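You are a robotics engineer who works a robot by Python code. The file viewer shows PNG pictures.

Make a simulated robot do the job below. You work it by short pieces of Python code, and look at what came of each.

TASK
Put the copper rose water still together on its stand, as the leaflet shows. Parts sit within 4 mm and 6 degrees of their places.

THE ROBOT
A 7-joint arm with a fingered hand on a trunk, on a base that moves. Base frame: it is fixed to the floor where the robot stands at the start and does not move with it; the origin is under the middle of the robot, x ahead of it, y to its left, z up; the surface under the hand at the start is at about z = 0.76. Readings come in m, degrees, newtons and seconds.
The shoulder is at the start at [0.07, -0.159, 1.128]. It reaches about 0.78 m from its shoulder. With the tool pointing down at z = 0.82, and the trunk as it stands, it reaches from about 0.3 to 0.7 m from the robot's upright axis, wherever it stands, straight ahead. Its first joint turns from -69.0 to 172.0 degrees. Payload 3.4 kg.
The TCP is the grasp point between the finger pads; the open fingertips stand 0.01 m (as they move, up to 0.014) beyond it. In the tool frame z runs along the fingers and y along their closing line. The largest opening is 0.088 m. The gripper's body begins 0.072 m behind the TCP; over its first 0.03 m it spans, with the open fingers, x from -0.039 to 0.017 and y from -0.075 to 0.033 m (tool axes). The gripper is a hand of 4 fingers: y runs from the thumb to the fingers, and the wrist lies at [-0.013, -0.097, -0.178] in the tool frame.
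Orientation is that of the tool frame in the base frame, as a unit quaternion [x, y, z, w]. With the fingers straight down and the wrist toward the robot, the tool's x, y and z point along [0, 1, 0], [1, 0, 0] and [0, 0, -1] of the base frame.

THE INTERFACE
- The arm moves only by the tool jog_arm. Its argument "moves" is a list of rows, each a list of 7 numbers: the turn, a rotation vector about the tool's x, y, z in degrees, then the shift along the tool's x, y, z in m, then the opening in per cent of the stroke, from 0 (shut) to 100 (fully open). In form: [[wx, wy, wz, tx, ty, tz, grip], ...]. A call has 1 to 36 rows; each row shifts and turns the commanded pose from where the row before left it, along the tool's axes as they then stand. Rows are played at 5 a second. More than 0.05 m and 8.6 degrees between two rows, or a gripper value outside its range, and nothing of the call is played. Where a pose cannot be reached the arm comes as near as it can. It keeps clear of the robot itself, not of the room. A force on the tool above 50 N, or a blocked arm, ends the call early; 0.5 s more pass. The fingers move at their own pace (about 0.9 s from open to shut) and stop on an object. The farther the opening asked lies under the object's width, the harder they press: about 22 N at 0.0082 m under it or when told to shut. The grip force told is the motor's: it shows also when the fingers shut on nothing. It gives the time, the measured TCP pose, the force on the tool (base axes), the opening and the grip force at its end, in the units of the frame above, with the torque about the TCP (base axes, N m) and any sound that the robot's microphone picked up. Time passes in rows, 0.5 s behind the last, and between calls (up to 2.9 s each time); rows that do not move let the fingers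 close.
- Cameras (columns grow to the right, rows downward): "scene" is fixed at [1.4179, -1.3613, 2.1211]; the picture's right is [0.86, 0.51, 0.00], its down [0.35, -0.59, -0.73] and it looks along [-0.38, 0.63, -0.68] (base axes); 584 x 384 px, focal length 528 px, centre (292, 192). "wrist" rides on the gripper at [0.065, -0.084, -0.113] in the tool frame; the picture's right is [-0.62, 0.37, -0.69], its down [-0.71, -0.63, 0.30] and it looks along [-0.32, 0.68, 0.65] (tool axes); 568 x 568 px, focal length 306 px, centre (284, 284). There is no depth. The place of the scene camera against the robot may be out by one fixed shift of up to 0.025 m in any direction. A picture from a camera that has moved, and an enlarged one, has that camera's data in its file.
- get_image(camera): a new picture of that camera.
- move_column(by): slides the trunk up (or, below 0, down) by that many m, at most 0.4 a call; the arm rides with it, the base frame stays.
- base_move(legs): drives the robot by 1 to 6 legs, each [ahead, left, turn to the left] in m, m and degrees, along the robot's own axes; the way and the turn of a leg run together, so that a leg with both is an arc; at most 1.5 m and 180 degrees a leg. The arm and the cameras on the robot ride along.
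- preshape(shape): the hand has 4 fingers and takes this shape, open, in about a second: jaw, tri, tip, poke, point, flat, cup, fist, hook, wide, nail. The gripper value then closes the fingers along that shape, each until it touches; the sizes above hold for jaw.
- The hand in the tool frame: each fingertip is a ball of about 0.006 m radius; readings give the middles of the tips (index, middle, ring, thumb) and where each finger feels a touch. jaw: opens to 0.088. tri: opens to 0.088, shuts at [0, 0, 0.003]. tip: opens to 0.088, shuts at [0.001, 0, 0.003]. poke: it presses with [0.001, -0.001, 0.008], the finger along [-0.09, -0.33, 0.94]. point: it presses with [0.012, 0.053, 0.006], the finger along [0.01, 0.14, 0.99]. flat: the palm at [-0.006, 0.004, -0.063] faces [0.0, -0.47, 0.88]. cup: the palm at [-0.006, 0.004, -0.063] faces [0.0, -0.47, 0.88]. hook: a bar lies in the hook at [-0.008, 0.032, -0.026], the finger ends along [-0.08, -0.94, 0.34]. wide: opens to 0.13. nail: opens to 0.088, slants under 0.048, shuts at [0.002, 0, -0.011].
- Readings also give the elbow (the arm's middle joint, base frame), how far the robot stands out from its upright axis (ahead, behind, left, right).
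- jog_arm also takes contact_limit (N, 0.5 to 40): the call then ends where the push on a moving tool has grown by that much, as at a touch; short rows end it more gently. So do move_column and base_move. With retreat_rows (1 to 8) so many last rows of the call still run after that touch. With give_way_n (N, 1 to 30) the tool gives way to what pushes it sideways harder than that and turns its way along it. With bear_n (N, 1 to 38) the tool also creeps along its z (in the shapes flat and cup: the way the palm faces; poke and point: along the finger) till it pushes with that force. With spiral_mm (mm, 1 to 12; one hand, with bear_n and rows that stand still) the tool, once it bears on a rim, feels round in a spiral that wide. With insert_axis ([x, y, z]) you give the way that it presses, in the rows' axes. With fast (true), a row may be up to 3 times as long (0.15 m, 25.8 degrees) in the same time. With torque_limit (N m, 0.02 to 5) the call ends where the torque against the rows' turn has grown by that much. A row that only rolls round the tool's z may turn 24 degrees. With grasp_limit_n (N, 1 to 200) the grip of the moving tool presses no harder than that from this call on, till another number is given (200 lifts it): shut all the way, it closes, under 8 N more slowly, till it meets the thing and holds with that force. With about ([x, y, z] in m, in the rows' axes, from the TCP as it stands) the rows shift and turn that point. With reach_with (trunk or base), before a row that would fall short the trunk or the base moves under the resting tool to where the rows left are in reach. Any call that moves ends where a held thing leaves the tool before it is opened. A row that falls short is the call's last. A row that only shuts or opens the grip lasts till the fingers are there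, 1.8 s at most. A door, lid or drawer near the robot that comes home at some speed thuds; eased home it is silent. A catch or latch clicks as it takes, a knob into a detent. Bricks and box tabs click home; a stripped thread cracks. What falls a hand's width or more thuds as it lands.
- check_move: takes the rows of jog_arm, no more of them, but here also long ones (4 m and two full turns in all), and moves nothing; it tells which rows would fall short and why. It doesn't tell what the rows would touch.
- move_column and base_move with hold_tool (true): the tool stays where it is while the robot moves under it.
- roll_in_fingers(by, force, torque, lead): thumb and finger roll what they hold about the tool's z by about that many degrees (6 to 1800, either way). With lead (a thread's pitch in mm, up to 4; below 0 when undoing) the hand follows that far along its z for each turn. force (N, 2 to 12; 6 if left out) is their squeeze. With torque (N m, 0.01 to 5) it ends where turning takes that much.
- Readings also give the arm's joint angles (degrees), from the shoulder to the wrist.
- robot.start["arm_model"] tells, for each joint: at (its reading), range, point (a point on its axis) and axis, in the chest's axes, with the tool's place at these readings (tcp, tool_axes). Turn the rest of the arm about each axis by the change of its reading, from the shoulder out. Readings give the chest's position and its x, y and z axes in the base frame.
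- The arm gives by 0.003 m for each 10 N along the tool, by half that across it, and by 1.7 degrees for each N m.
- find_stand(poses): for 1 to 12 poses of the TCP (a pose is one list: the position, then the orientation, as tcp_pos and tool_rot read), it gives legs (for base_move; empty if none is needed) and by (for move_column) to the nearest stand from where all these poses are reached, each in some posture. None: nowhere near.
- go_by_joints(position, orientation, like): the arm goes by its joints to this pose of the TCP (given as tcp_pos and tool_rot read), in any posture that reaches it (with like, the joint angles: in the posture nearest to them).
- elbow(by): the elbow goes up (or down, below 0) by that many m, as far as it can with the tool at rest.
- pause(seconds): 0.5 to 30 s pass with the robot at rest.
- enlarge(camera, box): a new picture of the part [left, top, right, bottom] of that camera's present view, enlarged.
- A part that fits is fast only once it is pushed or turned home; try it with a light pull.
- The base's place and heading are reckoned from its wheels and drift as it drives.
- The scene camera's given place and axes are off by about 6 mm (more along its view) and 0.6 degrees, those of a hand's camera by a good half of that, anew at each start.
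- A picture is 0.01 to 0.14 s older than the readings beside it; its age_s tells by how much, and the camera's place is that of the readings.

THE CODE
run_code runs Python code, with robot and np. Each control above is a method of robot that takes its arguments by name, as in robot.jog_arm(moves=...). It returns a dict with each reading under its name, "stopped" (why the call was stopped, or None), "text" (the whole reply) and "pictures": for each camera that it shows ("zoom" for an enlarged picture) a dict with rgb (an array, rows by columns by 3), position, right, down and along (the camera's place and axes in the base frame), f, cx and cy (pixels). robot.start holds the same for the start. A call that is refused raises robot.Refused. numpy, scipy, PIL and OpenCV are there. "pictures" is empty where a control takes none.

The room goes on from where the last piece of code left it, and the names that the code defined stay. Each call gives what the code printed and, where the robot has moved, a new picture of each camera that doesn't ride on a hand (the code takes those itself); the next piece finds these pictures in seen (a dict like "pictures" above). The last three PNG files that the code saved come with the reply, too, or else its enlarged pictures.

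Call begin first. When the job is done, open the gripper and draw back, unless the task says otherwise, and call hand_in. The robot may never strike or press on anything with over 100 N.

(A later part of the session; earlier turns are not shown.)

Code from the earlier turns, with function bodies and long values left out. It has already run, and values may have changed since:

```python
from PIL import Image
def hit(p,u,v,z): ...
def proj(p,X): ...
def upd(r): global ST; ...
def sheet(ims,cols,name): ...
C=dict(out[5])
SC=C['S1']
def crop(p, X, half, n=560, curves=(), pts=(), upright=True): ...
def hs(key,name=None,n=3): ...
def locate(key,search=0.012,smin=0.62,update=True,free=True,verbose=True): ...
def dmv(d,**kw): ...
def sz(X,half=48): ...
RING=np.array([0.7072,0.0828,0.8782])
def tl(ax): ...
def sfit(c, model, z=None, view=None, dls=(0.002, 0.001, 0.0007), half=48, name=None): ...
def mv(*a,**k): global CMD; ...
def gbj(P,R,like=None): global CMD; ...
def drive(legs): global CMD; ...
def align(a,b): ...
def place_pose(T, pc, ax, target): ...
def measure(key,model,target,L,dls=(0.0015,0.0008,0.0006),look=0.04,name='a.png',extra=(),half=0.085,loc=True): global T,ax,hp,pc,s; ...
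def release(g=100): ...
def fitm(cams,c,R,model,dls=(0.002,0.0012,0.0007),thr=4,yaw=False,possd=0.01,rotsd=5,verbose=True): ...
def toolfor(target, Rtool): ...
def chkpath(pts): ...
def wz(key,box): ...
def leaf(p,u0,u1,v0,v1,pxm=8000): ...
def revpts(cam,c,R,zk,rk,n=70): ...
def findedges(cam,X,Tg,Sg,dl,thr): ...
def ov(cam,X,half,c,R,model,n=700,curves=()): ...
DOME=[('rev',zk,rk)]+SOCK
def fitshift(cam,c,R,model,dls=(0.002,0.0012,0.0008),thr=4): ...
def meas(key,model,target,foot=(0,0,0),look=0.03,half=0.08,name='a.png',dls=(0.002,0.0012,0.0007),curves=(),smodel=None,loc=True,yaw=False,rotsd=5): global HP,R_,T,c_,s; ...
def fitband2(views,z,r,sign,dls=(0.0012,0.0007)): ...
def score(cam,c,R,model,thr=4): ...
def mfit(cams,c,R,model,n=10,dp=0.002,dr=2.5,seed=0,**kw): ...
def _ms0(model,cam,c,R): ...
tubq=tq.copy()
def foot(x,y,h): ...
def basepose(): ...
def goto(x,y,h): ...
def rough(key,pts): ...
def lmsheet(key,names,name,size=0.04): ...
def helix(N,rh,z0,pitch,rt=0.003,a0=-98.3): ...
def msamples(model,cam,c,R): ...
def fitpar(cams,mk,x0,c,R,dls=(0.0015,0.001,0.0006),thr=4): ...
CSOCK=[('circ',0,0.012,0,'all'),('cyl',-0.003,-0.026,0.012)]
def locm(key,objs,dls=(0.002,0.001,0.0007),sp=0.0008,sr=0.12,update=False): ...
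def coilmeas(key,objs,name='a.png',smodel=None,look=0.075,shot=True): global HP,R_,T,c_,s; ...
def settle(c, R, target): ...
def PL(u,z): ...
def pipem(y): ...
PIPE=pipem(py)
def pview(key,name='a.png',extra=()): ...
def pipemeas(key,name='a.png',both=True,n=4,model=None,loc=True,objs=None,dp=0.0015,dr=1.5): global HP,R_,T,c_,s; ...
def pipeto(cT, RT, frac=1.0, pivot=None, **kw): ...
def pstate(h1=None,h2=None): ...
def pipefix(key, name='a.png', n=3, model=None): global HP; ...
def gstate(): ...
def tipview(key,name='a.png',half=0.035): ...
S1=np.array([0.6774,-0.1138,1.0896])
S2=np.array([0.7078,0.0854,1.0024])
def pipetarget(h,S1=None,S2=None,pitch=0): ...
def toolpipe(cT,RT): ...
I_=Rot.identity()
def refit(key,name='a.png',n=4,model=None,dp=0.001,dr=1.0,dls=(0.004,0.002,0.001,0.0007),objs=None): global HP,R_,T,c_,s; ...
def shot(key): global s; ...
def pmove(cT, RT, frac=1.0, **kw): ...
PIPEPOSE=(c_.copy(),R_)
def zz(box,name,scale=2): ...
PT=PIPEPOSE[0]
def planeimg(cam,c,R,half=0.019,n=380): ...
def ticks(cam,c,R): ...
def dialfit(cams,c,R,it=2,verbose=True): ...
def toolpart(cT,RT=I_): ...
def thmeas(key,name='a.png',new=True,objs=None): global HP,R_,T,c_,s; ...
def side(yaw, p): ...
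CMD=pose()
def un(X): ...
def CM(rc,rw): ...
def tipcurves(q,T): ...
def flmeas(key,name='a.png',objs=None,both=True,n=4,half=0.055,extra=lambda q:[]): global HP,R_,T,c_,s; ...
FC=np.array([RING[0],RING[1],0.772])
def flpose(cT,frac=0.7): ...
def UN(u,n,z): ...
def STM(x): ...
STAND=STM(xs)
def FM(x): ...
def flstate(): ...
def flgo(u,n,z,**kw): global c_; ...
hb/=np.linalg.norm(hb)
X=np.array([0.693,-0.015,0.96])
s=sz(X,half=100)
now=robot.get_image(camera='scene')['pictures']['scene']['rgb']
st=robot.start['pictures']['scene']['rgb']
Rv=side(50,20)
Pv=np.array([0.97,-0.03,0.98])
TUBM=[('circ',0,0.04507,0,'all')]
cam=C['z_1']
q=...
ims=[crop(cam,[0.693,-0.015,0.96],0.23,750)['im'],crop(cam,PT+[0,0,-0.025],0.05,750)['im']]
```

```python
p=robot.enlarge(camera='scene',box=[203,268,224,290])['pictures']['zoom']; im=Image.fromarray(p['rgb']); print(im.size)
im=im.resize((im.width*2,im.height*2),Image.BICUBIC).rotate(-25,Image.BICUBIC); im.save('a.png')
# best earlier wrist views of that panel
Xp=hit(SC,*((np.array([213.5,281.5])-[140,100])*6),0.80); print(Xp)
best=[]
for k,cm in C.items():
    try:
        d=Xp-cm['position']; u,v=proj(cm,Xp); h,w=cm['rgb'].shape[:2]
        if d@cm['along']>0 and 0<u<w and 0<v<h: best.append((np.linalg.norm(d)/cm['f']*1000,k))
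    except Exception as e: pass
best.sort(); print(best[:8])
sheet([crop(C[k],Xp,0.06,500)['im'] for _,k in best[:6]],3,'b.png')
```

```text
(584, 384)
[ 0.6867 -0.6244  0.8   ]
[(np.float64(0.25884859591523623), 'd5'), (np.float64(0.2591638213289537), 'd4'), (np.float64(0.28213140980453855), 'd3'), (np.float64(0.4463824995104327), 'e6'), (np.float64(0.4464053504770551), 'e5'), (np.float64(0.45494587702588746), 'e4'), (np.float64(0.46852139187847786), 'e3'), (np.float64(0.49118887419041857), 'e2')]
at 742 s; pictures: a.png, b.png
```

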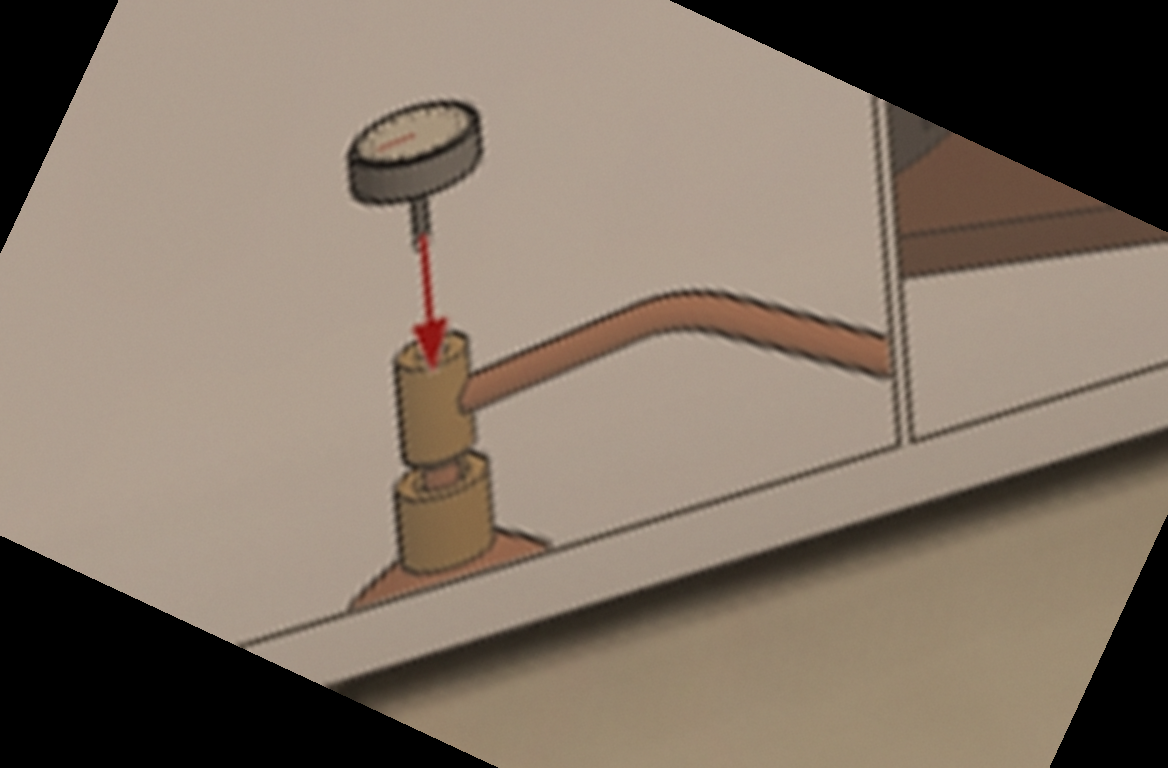

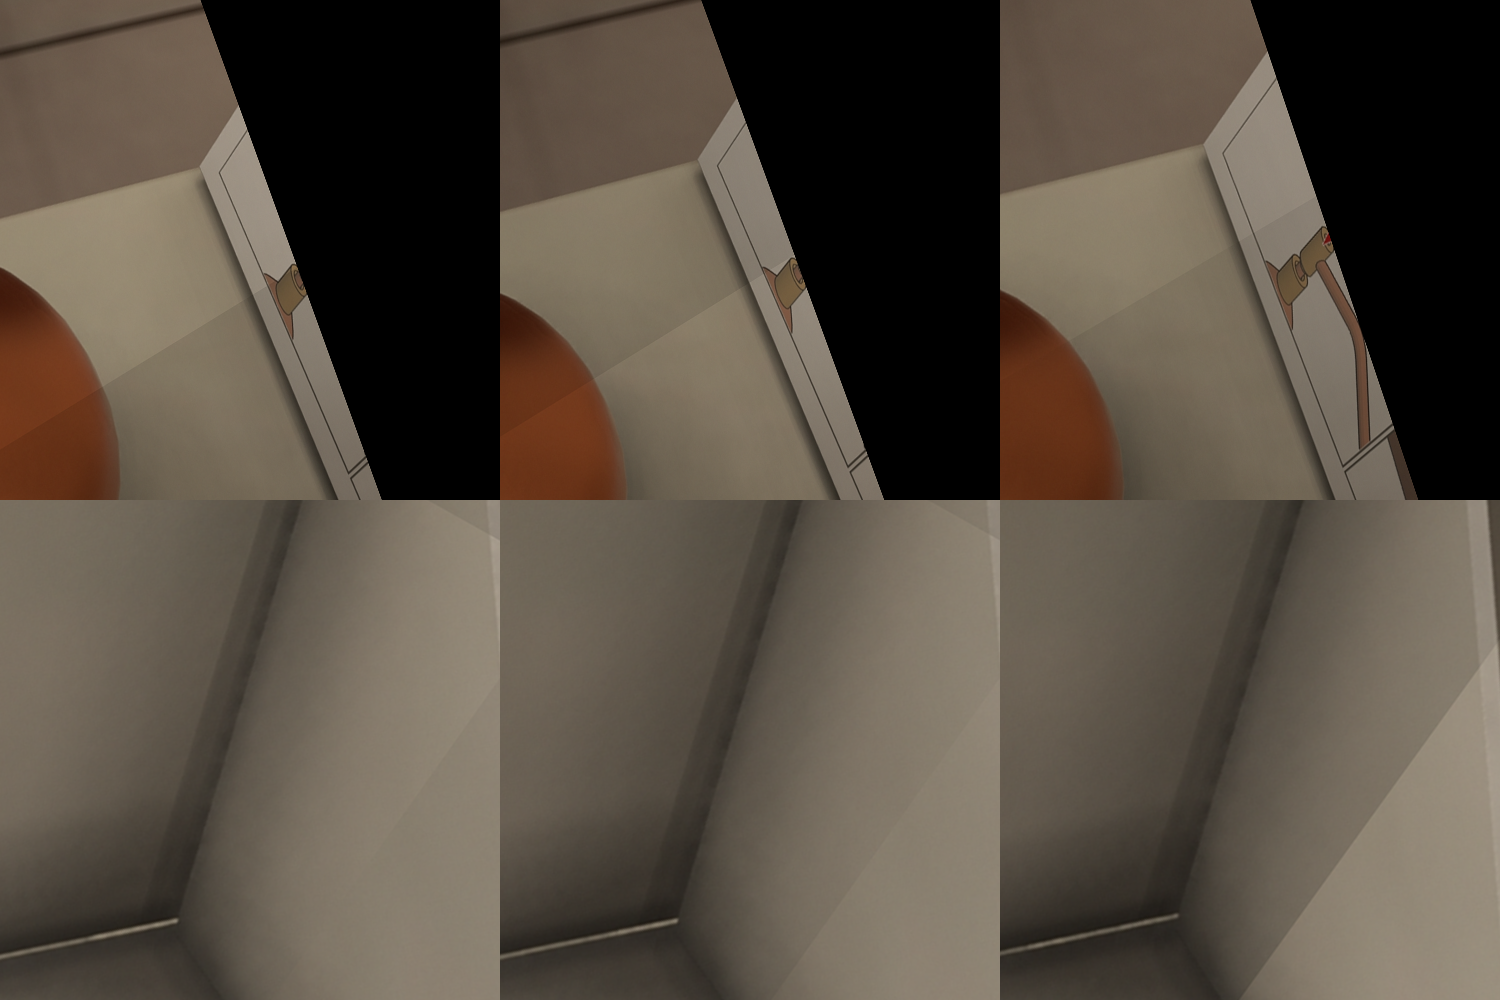

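Request:
hand_in()

```text
Handed in.
```

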